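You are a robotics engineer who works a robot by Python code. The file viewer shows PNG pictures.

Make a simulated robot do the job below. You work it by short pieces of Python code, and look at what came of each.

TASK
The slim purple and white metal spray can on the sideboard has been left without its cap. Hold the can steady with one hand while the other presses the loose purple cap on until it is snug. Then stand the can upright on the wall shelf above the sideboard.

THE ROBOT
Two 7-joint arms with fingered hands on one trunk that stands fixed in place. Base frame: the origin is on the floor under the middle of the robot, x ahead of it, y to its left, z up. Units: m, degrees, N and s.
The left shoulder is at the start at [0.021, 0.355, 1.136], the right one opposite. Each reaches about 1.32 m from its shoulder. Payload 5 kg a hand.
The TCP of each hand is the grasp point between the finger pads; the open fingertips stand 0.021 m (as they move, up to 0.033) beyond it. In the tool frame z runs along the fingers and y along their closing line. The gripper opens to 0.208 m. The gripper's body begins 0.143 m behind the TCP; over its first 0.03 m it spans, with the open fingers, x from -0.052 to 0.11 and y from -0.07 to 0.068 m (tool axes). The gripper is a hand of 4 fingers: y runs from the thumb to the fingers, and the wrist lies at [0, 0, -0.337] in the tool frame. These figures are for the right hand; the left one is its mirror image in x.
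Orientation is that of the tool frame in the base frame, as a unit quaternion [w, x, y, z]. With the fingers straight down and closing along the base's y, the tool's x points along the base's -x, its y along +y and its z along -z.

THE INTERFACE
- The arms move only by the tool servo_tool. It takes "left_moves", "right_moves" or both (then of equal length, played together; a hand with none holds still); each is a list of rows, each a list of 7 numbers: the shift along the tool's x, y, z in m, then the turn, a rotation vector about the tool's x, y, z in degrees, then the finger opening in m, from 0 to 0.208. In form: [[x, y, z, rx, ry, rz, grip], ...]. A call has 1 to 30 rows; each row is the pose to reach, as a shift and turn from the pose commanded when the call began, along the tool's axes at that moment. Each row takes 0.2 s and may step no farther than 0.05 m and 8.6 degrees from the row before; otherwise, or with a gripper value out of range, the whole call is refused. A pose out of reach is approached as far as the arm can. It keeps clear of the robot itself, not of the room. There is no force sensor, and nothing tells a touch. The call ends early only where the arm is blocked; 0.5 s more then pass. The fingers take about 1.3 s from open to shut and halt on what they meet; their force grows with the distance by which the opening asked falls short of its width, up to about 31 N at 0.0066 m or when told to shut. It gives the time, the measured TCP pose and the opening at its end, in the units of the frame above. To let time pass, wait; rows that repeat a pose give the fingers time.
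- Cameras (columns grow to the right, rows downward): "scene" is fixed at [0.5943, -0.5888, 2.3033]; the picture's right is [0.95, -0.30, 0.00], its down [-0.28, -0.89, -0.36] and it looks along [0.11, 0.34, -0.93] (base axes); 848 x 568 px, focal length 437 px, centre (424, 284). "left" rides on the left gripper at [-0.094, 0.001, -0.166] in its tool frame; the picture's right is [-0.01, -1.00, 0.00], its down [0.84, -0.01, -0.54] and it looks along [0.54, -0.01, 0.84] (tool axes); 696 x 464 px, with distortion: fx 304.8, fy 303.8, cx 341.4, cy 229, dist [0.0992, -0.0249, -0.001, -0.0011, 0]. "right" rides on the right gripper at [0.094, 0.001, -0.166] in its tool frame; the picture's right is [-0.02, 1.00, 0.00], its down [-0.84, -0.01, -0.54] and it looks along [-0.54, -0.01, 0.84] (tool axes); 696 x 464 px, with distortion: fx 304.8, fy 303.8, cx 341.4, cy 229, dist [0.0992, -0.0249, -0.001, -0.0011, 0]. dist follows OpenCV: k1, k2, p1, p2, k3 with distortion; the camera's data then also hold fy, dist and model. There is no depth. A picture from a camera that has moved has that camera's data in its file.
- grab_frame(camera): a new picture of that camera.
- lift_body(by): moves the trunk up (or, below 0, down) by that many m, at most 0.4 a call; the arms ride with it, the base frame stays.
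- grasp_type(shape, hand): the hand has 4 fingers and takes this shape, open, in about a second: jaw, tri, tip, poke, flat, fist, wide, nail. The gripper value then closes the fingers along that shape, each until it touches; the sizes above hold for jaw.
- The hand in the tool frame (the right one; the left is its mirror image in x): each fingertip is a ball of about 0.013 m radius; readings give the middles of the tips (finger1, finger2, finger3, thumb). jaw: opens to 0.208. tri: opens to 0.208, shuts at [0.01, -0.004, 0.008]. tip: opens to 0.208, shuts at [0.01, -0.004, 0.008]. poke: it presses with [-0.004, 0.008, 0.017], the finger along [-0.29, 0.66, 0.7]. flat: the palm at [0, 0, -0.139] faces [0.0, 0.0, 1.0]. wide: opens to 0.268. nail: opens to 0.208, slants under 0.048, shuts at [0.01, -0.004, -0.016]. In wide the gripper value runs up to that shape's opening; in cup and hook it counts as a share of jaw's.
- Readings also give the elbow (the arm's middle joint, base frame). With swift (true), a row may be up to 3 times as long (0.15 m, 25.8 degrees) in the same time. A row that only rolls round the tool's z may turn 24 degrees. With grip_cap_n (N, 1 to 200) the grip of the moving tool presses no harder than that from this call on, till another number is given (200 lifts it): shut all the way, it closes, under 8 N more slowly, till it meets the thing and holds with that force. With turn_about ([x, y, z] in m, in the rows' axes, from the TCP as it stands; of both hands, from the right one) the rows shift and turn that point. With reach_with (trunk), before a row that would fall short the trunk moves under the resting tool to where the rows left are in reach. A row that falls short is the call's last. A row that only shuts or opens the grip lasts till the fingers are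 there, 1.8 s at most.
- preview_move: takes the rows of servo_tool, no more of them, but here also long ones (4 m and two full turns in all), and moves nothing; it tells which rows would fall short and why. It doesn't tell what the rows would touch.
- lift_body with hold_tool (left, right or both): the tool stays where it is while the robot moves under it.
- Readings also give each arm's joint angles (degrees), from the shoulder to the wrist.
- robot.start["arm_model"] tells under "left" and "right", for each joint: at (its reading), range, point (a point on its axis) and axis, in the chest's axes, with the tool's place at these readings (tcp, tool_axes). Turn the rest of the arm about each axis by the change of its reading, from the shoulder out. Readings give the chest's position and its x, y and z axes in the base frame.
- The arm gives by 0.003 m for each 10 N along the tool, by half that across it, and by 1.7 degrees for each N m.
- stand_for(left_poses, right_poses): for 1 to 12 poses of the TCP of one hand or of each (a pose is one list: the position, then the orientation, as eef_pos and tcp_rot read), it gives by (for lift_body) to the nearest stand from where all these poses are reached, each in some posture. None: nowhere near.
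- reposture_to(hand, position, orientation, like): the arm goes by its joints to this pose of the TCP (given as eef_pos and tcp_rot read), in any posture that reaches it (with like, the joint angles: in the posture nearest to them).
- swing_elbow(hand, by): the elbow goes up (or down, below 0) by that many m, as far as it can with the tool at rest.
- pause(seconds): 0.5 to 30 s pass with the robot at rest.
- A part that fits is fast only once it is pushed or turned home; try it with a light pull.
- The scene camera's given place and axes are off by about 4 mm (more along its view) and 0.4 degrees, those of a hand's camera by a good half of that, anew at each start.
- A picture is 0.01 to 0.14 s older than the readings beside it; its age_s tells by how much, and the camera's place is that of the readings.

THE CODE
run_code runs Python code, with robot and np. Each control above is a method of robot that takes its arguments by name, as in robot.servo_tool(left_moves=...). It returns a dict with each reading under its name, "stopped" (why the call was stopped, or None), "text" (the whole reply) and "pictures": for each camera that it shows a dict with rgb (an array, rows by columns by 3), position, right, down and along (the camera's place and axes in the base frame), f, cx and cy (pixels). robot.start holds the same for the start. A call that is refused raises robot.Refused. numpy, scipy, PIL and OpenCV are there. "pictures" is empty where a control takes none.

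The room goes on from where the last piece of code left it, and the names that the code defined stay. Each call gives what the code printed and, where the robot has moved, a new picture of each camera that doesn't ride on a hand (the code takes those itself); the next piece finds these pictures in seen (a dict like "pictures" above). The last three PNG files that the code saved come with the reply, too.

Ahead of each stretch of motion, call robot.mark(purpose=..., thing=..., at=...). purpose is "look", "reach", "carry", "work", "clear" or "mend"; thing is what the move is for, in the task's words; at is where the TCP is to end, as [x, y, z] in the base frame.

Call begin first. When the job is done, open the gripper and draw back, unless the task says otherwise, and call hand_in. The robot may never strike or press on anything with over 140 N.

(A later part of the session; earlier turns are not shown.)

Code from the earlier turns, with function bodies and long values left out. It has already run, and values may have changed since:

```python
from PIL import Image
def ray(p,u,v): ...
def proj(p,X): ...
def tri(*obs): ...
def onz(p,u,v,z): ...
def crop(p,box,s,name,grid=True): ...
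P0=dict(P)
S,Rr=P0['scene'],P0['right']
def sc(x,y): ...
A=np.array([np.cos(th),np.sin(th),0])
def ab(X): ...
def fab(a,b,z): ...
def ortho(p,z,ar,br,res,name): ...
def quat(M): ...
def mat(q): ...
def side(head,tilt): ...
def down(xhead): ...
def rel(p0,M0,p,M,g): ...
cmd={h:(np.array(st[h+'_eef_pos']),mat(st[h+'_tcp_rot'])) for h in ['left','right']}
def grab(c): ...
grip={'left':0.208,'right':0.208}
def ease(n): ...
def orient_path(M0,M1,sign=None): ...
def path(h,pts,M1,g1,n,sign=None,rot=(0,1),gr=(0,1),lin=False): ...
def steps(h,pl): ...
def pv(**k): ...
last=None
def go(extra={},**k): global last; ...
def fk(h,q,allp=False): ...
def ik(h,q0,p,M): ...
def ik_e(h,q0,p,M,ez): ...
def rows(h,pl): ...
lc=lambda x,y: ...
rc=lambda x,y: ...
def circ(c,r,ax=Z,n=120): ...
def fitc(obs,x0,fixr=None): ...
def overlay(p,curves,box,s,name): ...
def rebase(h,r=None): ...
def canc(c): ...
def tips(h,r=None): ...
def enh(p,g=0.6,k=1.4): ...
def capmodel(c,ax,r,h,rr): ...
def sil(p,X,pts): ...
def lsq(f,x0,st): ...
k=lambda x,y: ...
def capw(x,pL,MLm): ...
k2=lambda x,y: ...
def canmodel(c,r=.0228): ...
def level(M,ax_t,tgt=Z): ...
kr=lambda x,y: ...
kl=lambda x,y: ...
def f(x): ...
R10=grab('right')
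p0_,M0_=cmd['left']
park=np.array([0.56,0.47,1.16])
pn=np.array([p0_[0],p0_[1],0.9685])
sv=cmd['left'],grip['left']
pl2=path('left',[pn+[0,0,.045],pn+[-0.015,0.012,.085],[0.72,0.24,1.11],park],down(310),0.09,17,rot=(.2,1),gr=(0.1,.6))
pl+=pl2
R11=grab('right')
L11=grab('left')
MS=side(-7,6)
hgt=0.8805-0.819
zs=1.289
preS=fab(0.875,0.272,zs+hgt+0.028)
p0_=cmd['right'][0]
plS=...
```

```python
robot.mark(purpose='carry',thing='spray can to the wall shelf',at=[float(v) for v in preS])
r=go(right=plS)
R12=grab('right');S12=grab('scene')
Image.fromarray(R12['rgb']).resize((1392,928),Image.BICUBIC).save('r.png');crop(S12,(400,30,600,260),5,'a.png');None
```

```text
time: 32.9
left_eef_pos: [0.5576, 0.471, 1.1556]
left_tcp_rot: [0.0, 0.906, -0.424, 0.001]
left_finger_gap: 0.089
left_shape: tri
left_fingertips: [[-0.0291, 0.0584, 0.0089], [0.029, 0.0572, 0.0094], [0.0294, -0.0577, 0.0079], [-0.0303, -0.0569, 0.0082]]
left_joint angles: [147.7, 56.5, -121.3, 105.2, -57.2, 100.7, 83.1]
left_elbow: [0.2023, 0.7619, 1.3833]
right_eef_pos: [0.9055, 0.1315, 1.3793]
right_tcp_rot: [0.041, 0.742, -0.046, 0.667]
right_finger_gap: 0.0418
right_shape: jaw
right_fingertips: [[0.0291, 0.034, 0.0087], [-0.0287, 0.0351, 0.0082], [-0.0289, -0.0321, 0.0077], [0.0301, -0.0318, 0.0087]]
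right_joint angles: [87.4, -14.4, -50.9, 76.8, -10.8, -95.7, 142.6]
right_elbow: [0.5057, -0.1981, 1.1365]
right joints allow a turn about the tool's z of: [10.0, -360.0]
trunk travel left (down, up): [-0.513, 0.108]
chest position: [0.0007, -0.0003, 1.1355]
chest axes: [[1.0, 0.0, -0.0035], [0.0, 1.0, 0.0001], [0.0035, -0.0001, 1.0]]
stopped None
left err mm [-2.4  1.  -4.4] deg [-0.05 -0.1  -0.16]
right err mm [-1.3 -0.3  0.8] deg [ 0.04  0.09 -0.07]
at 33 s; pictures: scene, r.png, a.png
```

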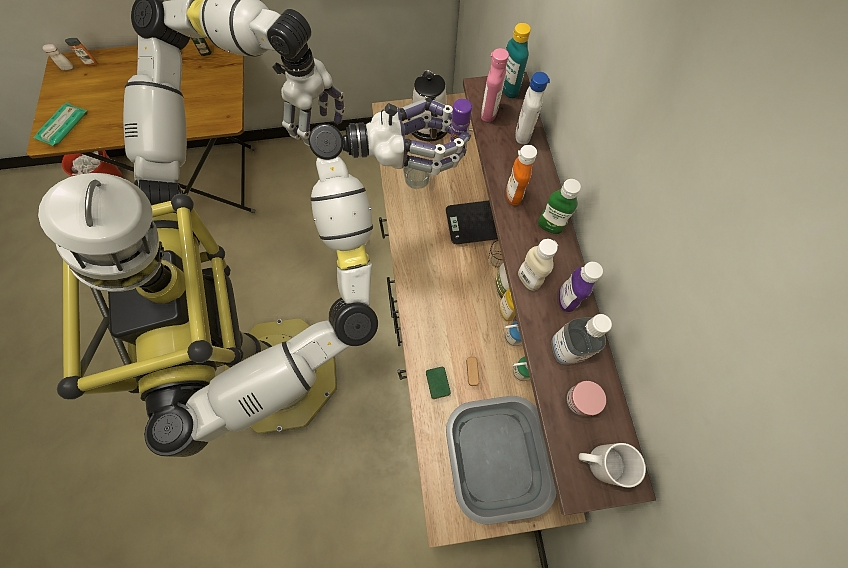

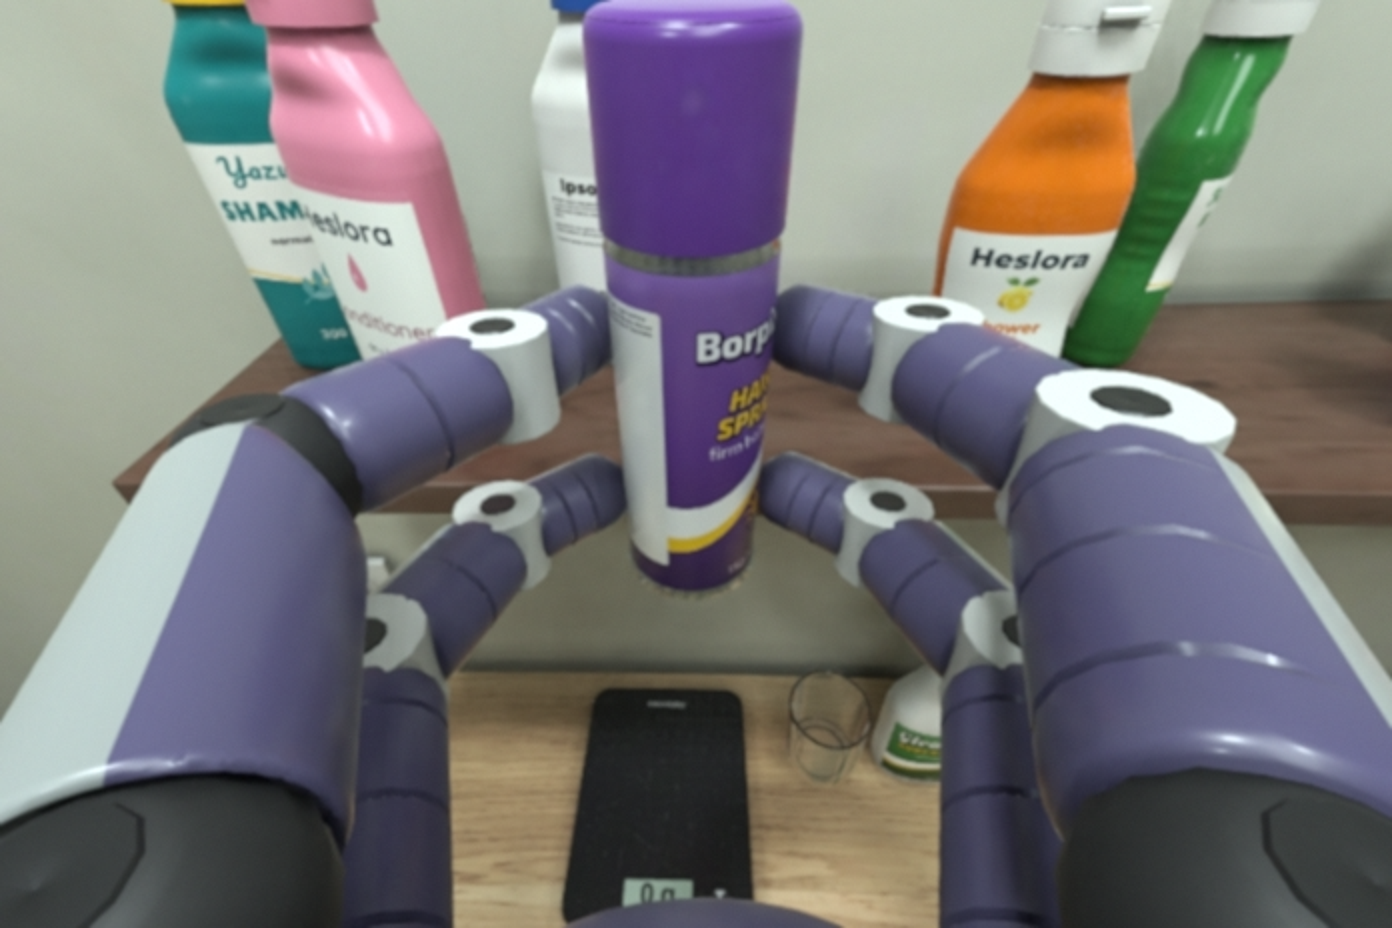

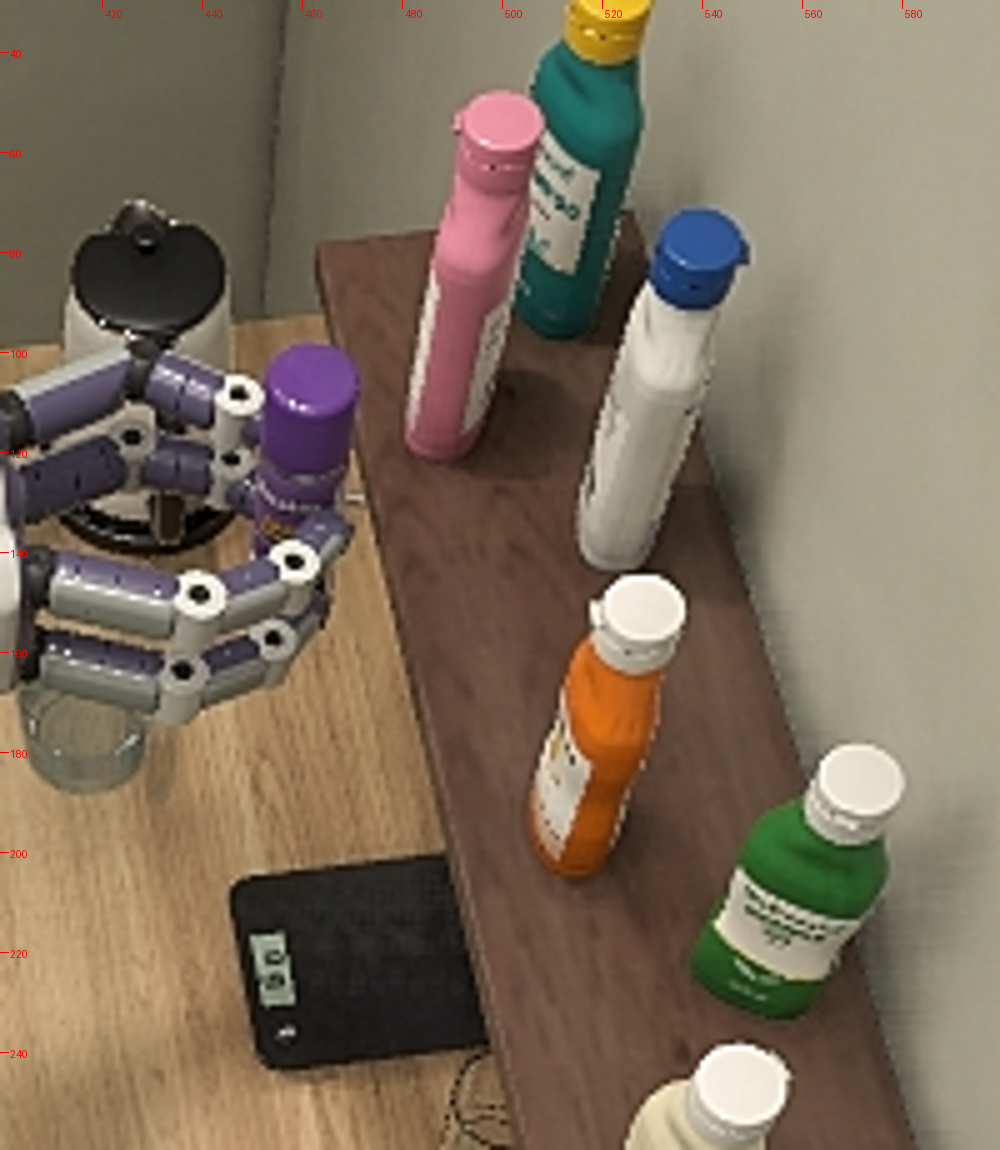

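```python
h2=lambda x,y:(x/2-.5,y/2-.5)
s5=lambda x,y:(400+x/5-.5,30+y/5-.5)
X,e=tri((R12,*h2(114,484)),(S12,*s5(317,243)));print('corner',ab(X),e)
for z in [1.280,1.285,1.29,1.295]:
    print(z,'front R12',[ab(onz(R12,*h2(*q),z))[0] for q in [(114,484),(440,485),(970,490),(1380,493)]],'S',[ab(onz(S12,*s5(*q),z))[0] for q in [(317,243),(410,640),(522,1140)]],'R0',[ab(onz(Rr,*q,z))[0] for q in [(175,338),(340,361),(500,393)]])
    print('   back R12',[ab(onz(R12,*h2(*q),z))[0] for q in [(1200,304),(1380,301)]],'S',[ab(onz(S12,*s5(*q),z))[0] for q in [(632,212),(740,570),(912,1140)]])
print('pink cap',ab(onz(S12,*s5(502,120),1.50)), 'orange cap',ab(onz(S12,*s5(644,605),1.47)))
for nm,q,a_ in [('pink right edge',(484,305),1.02),('pink shoulder',(440,135),1.02),('orange left',(935,290),1.03),('orange left sh',(955,190),1.03)]:
    o,d=ray(R12,*h2(*q));print(nm,ab(o+d*(a_-o@A)/(d@A)))
ortho(S12,1.287,(0.85,1.25),(0.0,0.6),0.0006,'a.png')
# can in hand
pR_,MR_=np.array(last['right_eef_pos']),mat(last['right_tcp_rot'])
for p in [R11,R12]:
    print(p['rgb'][284:304,340:352,0].astype(float).mean(1).round(0))
a=crop(R11,(280,0,410,310),3,'b.png');b=crop(R12,(280,0,410,310),3,'b.png');im=Image.new('RGB',(780,930));im.paste(a,(0,0));im.paste(b,(390,0));im.save('b.png')
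```

```text
corner [0.949  0.5518 1.2883] [0.002, 0.002]
1.28 front R12 [np.float64(0.9592), np.float64(0.9599), np.float64(0.9596), np.float64(0.9609)] S [np.float64(0.9515), np.float64(0.9519), np.float64(0.9498)] R0 [np.float64(0.9593), np.float64(0.9538), np.float64(0.9619)]
   back R12 [np.float64(1.1693), np.float64(1.1676)] S [np.float64(1.1487), np.float64(1.1486), np.float64(1.1483)]
1.285 front R12 [np.float64(0.9536), np.float64(0.9542), np.float64(0.954), np.float64(0.9551)] S [np.float64(0.9502), np.float64(0.9506), np.float64(0.9485)] R0 [np.float64(0.9522), np.float64(0.9467), np.float64(0.9548)]
   back R12 [np.float64(1.1587), np.float64(1.157)] S [np.float64(1.1465), np.float64(1.1462), np.float64(1.146)]
1.29 front R12 [np.float64(0.9479), np.float64(0.9485), np.float64(0.9483), np.float64(0.9495)] S [np.float64(0.9488), np.float64(0.9493), np.float64(0.9471)] R0 [np.float64(0.945), np.float64(0.9396), np.float64(0.9476)]
   back R12 [np.float64(1.148), np.float64(1.1464)] S [np.float64(1.1441), np.float64(1.144), np.float64(1.1437)]
1.295 front R12 [np.float64(0.9421), np.float64(0.9428), np.float64(0.9426), np.float64(0.9437)] S [np.float64(0.9475), np.float64(0.9479), np.float64(0.9458)] R0 [np.float64(0.9379), np.float64(0.9326), np.float64(0.9404)]
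   back R12 [np.float64(1.1374), np.float64(1.1358)] S [np.float64(1.1418), np.float64(1.1416), np.float64(1.1414)]
pink cap [0.9977 0.3984 1.5   ] orange cap [1.0125 0.1247 1.47  ]
pink right edge [1.02   0.3826 1.3534]
pink shoulder [1.02   0.383  1.4314]
orange left [1.03   0.1476 1.3564]
orange left sh [1.03   0.1509 1.4046]
[ 56.  56.  56.  55.  54.  52.  51.  49.  47.  46.  49.  68.  92. 104.
 103. 108. 132. 155. 166. 171.]
[ 50.  48.  48.  47.  47.  47.  47.  46.  45.  44.  49.  66.  81.  90.
  96. 103. 108. 110. 111. 110.]
at 33 s; pictures: a.png, b.png
```

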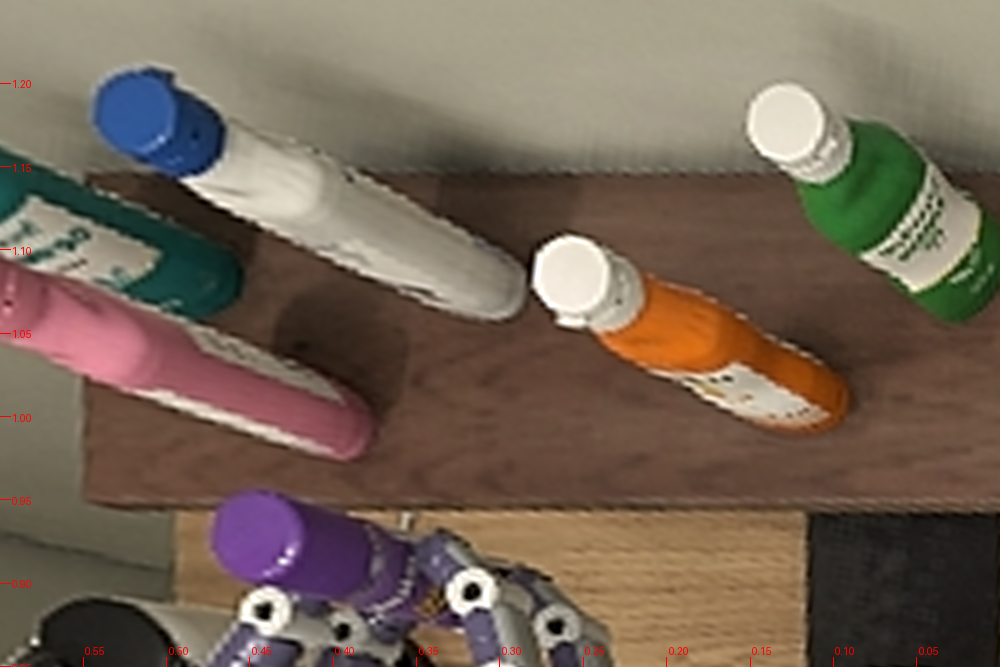

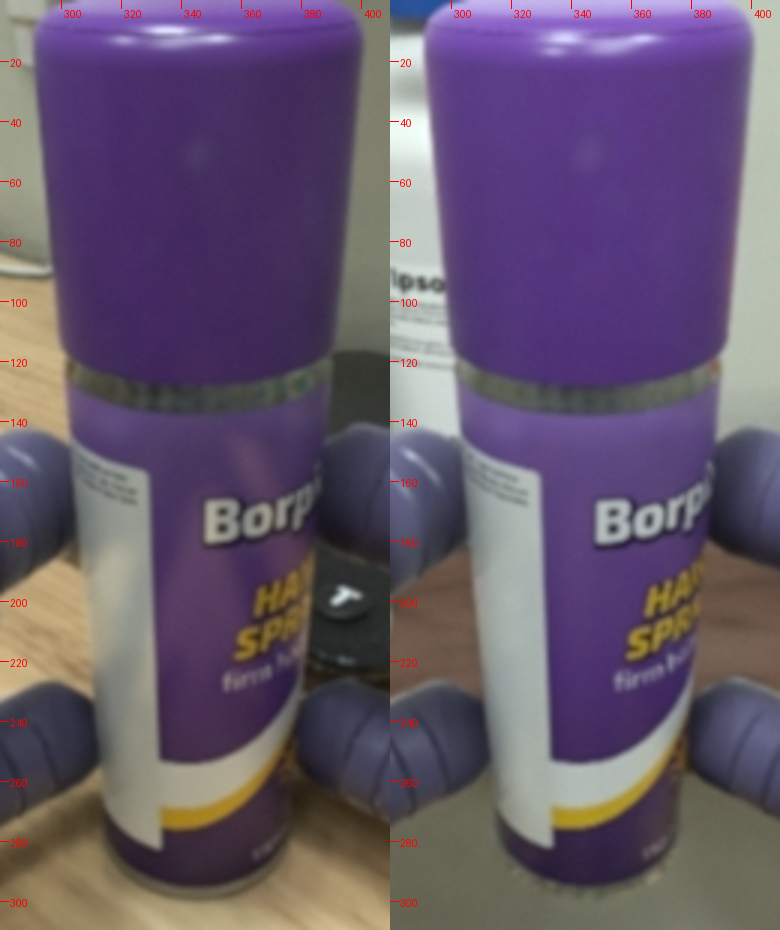

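```python
MS2=side(-8.5,6)
put=fab(0.999,0.263,1.3475)
robot.mark(purpose='carry',thing='spray can onto the wall shelf',at=[float(v) for v in put])
pl=path('right',[fab(0.95,0.265,1.375),fab(0.988,0.263,1.369),put+[0,0,.011]],MS2,0.0,8)
pl+=[(put+[0,0,.006],MS2,0.0),(put+[0,0,.0025],MS2,0.0),(put,MS2,0.0)]
for p,M,g in pl:print(ab(p))
r=go(right=pl)
R13=grab('right');S13=grab('scene')
Image.fromarray(R13['rgb']).resize((1392,928),Image.BICUBIC).save('r.png');crop(S13,(420,50,580,230),5,'a.png')
a=crop(R12,(280,200,410,320),5,'b.png');b=crop(R13,(280,200,410,320),5,'b.png');im=Image.new('RGB',(1300,600));im.paste(a,(0,0));im.paste(b,(650,0));im.save('b.png')
```

```text
[0.8842 0.2709 1.3784]
[0.9026 0.269  1.3779]
[0.921  0.2673 1.377 ]
[0.9393 0.2658 1.3758]
[0.9577 0.2645 1.3744]
[0.9767 0.2634 1.3719]
[0.9926 0.263  1.366 ]
[0.999  0.263  1.3585]
[0.999  0.263  1.3535]
[0.999 0.263 1.35 ]
[0.999  0.263  1.3475]
time: 35.4
left_eef_pos: [0.5577, 0.4711, 1.1561]
left_tcp_rot: [0.0, 0.906, -0.424, 0.001]
left_finger_gap: 0.089
left_shape: tri
left_fingertips: [[-0.0291, 0.0584, 0.0089], [0.029, 0.0572, 0.0094], [0.0294, -0.0577, 0.0079], [-0.0303, -0.0569, 0.0082]]
left_joint angles: [147.9, 56.4, -121.4, 105.1, -57.1, 100.7, 83.0]
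left_elbow: [0.2039, 0.7637, 1.3856]
right_eef_pos: [1.0271, 0.1045, 1.3523]
right_tcp_rot: [0.049, 0.74, -0.054, 0.669]
right_finger_gap: 0.0418
right_shape: jaw
right_fingertips: [[0.0291, 0.034, 0.0087], [-0.0287, 0.0351, 0.0082], [-0.0289, -0.0321, 0.0077], [0.0301, -0.0318, 0.0087]]
right_joint angles: [88.7, -13.4, -51.6, 61.4, -9.9, -81.5, 145.9]
right_elbow: [0.5123, -0.2097, 1.1427]
right joints allow a turn about the tool's z of: [20.0, -340.0]
trunk travel left (down, up): [-0.513, 0.108]
chest position: [0.0013, 0.0006, 1.1347]
chest axes: [[1.0, 0.0, -0.0036], [0.0, 1.0, 0.0001], [0.0036, -0.0001, 1.0]]
stopped None
left err mm [-2.3  1.1 -3.9] deg [-0.05 -0.1  -0.16]
right err mm [-0.7  1.   4.8] deg [-0.05 -0.23  0.14]
at 35 s; pictures: scene, r.png, a.png, b.png
```

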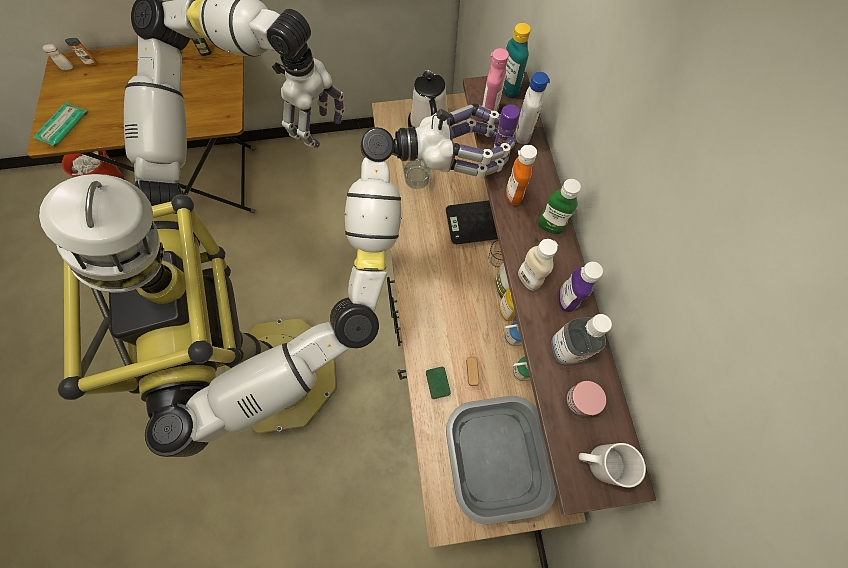

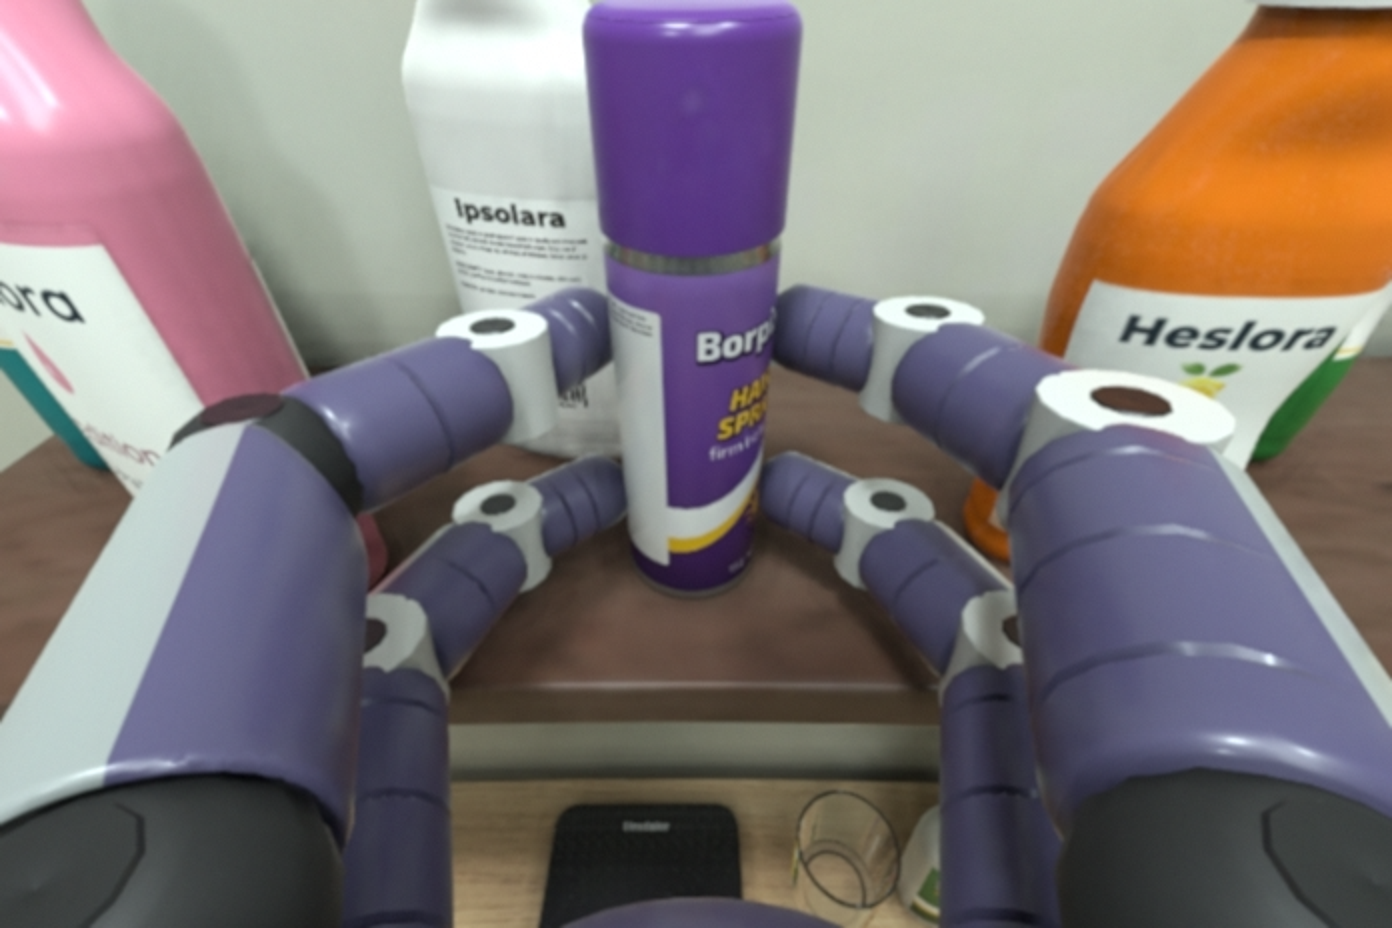

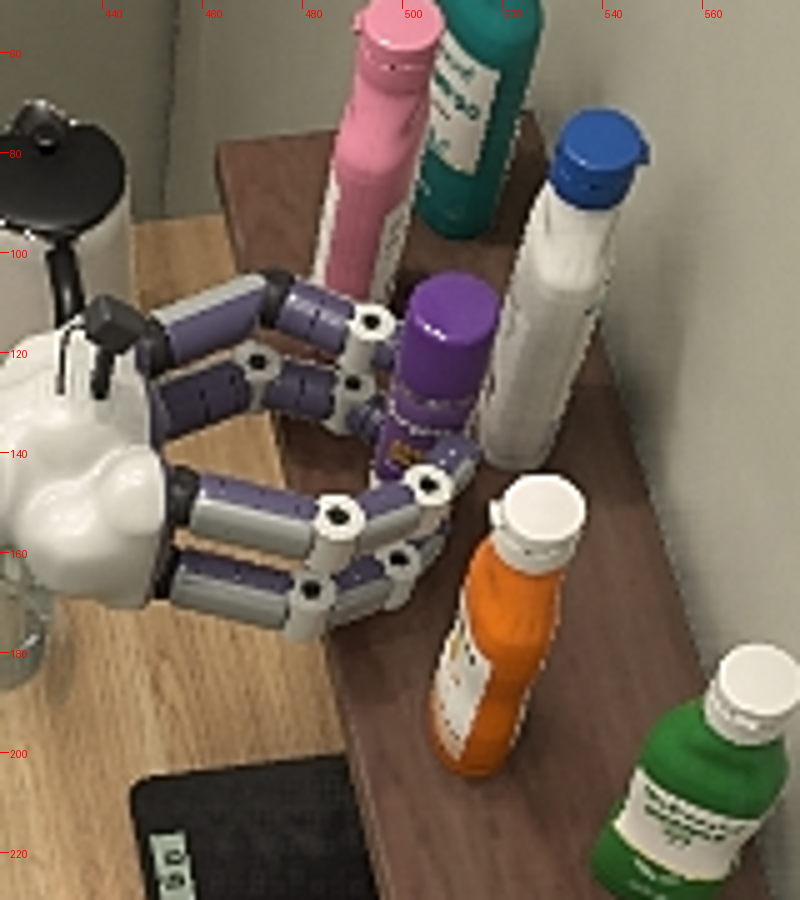

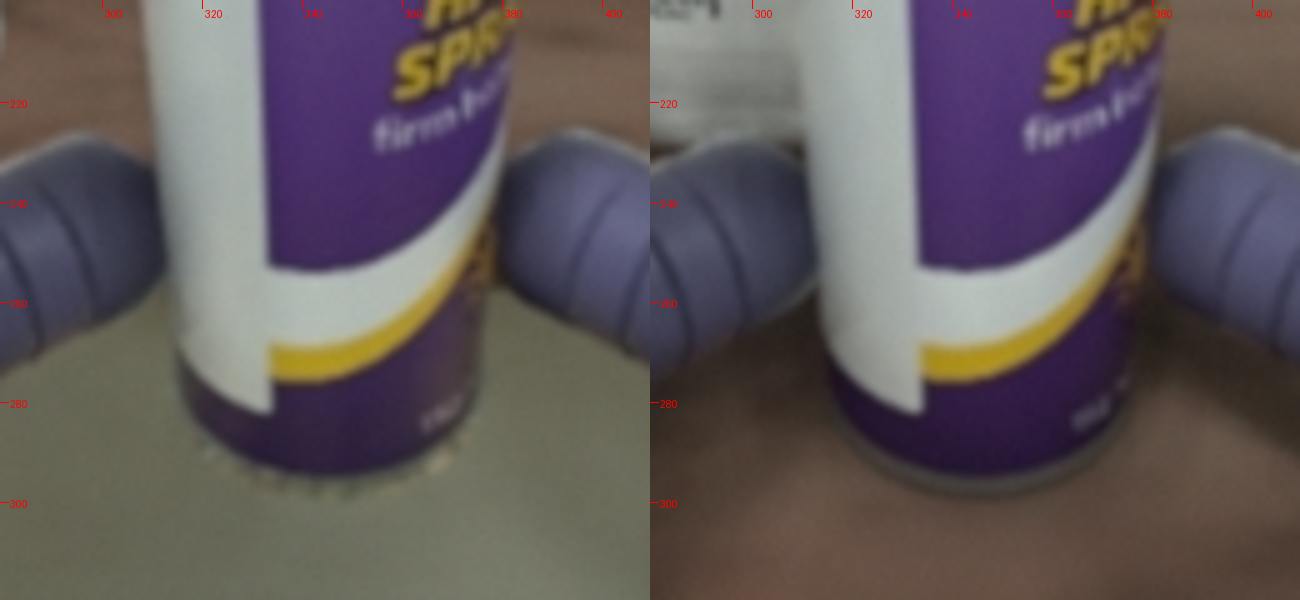

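```python
for z in [1.288,1.29,1.292]:
    print(z,ab(onz(R13,*h2(690,685),z)),ab(onz(R12,*h2(440,485),z)),'can base front',ab(onz(R13,346,298.3,z)))
print('on table, same pixel:',(onz(R11,346,298.3,0.8205)-np.array([0.845,0.0948,0.8805]))@mat([-0.201,0.709,0.224,0.638]))
print('on shelf:',(onz(R13,346,298.3,1.291)-np.array(last['right_eef_pos']))@mat(last['right_tcp_rot']))
```

```text
1.288 [0.9477 0.2633 1.288 ] [0.9508 0.3998 1.288 ] can base front [0.9813 0.2623 1.288 ]
1.29 [0.9465 0.2633 1.29  ] [0.9485 0.3985 1.29  ] can base front [0.9797 0.2624 1.29  ]
1.292 [0.9453 0.2632 1.292 ] [0.9462 0.3971 1.292 ] can base front [0.9781 0.2623 1.292 ]
on table, same pixel: [-0.06169438  0.00161179 -0.01280647]
on shelf: [-0.06292108  0.00129144 -0.0129557 ]
at 35 s; pictures: none, as the robot has not moved
```

```python
p0_,M0_=cmd['right']
back=fab(0.79,0.255,1.375)
robot.mark(purpose='clear',thing='spray can',at=[float(v) for v in back])
pn=p0_+[0,0,0.003]
pl=[(pn,M0_,0.0),(pn,M0_,0.07)]
sv=cmd['right'],grip['right']
cmd['right']=(pn,M0_);grip['right']=0.07
pl+=path('right',[fab(0.93,0.263,1.356),back],side(-4,6),0.10,10,rot=(.4,1),gr=(.4,1))
cmd['right'],grip['right']=sv
print(steps('right',pl))
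r=go(right=pl)
R14=grab('right');S14=grab('scene')
Image.fromarray(R14['rgb']).resize((1392,928),Image.BICUBIC).save('r.png');crop(S14,(440,10,640,240),5,'a.png')
d=np.abs(S14['rgb'].astype(int)-P0['scene']['rgb'].astype(int)).max(2)
Image.fromarray(np.clip(d*3,0,255).astype(np.uint8)).save('b.png')
```

```text
(np.float64(0.0264), np.float64(0.94))
time: 39.1
left_eef_pos: [0.5573, 0.4718, 1.1565]
left_tcp_rot: [0.0, 0.906, -0.424, 0.001]
left_finger_gap: 0.089
left_shape: tri
left_fingertips: [[-0.0291, 0.0584, 0.0089], [0.029, 0.0572, 0.0094], [0.0294, -0.0577, 0.0079], [-0.0303, -0.0569, 0.0082]]
left_joint angles: [148.0, 56.3, -121.3, 104.8, -56.9, 101.0, 83.0]
left_elbow: [0.2036, 0.7602, 1.3842]
right_eef_pos: [0.8203, 0.1283, 1.376]
right_tcp_rot: [0.023, 0.742, -0.028, 0.67]
right_finger_gap: 0.0999
right_shape: jaw
right_fingertips: [[0.0287, 0.063, 0.0083], [-0.029, 0.0633, 0.0088], [-0.0287, -0.0626, 0.008], [0.03, -0.0626, 0.0081]]
right_joint angles: [85.8, -12.6, -51.8, 90.6, -9.3, -104.6, 141.3]
right_elbow: [0.5114, -0.2167, 1.116]
right joints allow a turn about the tool's z of: [20.0, -360.0]
trunk travel left (down, up): [-0.513, 0.108]
chest position: [0.0013, 0.0003, 1.1306]
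chest axes: [[1.0, 0.0001, -0.0037], [-0.0001, 1.0, 0.0], [0.0037, 0.0, 1.0]]
stopped None
left err mm [-2.7  1.8 -3.5] deg [-0.05 -0.1  -0.16]
right err mm [0.1 0.  1. ] deg [ 0.18 -0.17 -0.15]
at 39 s; pictures: scene, r.png, a.png, b.png
```

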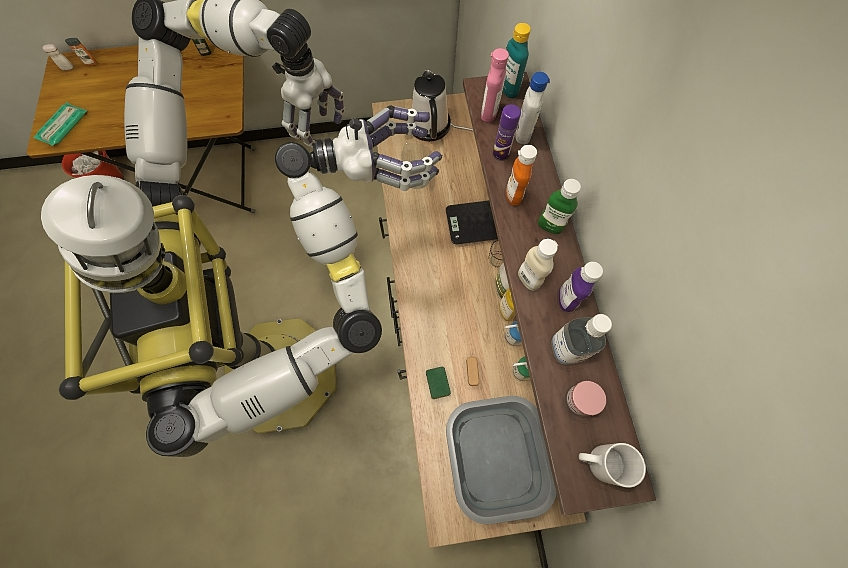

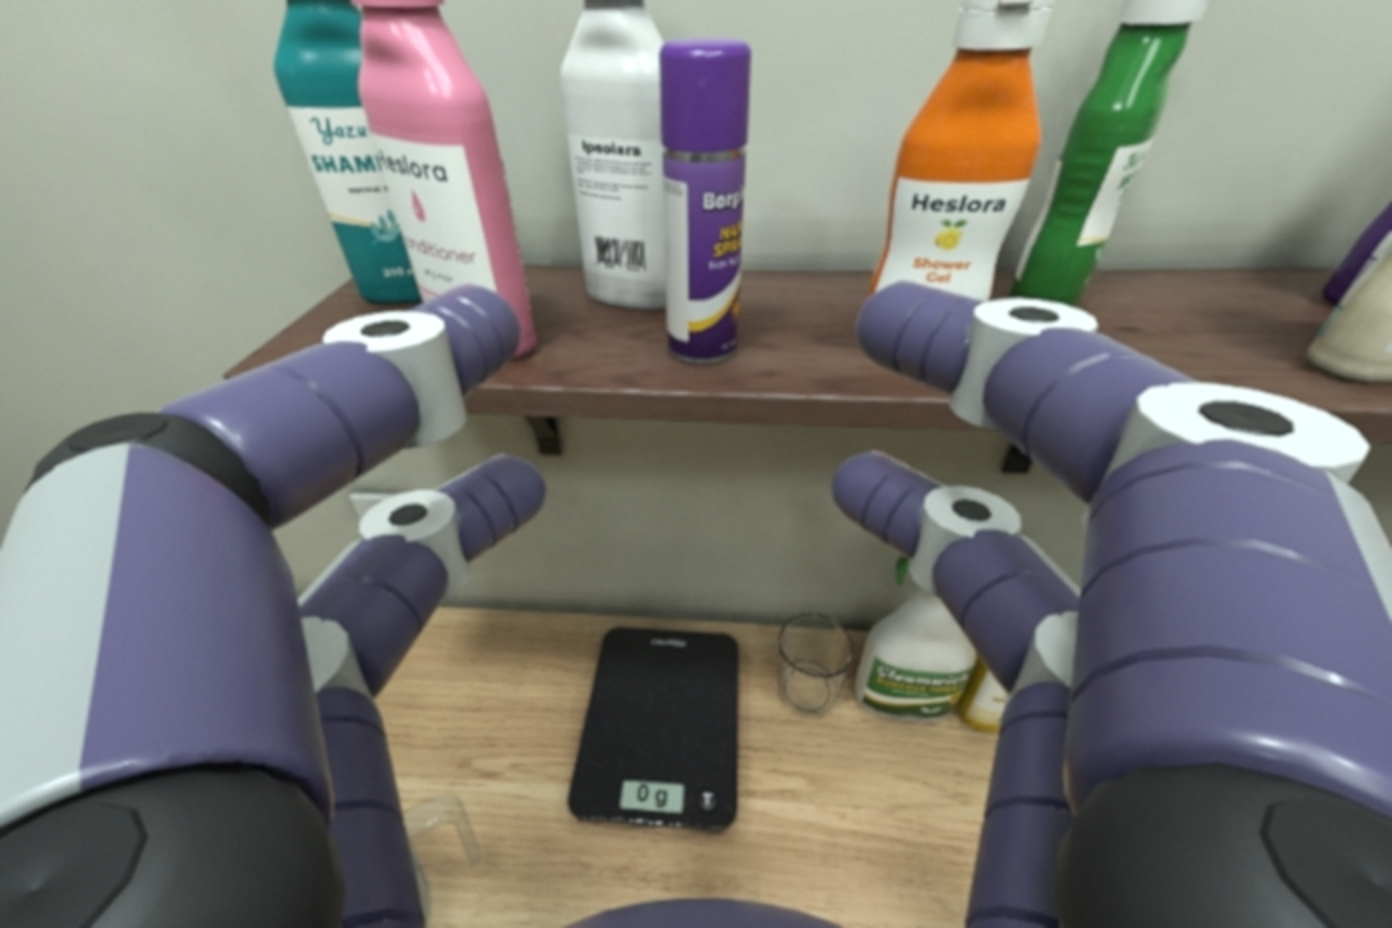

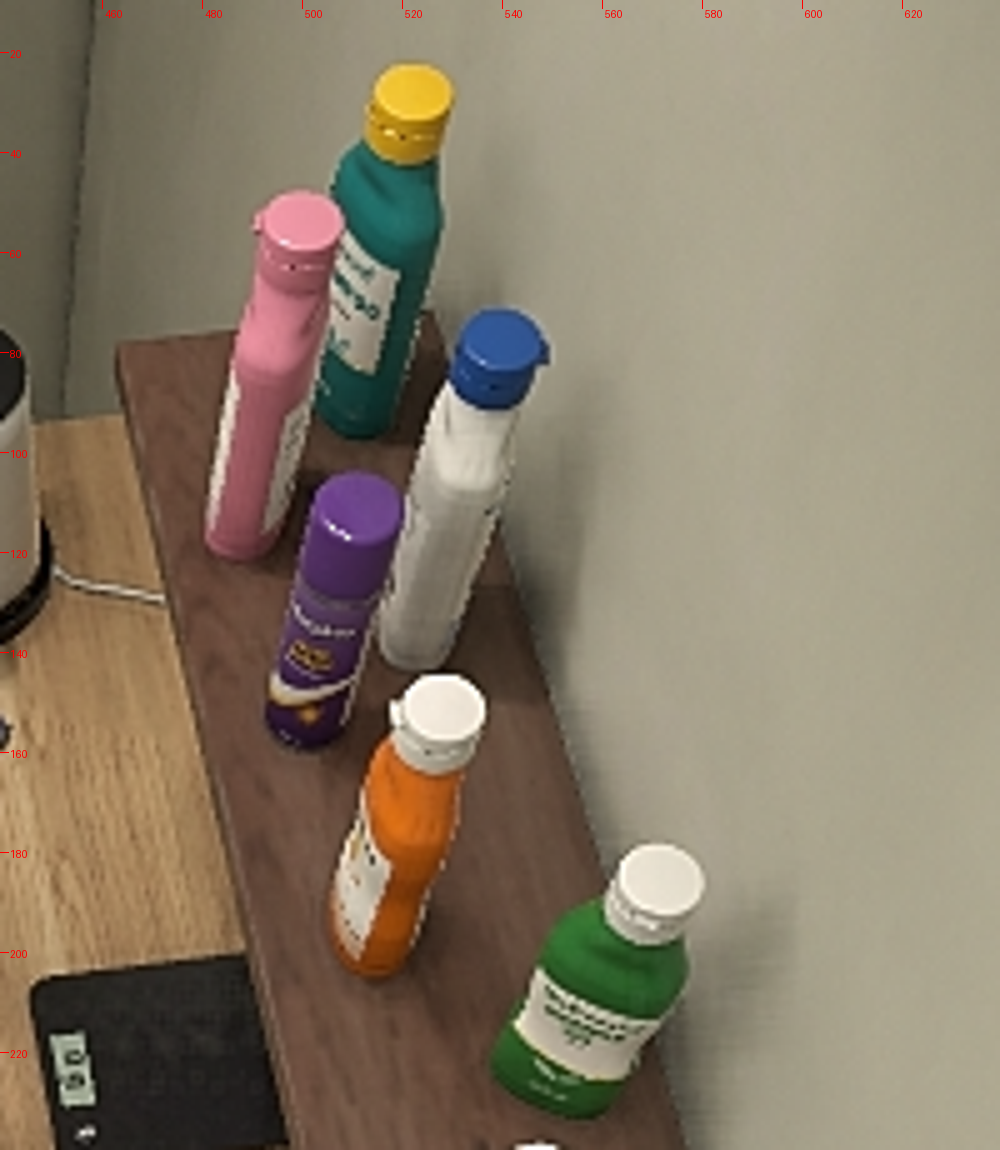

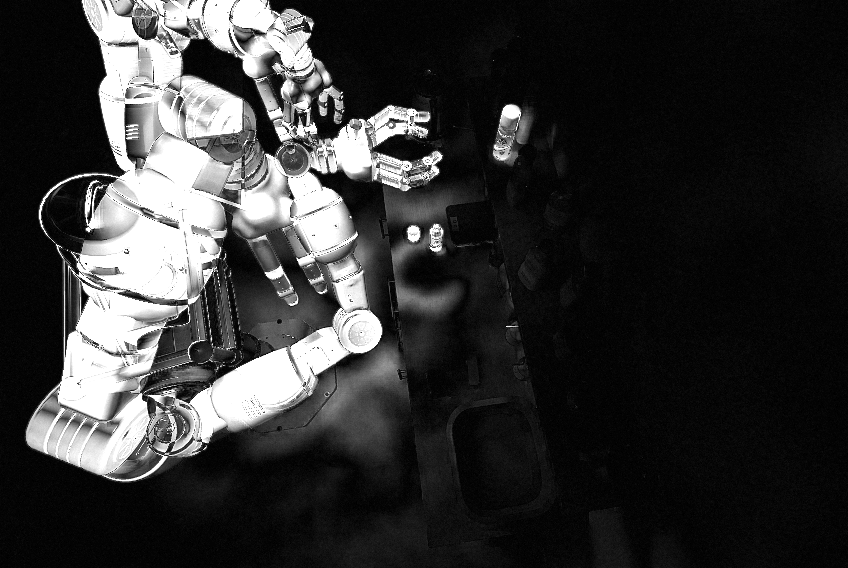

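Request:
hand_in()

```text
Handed in.
```

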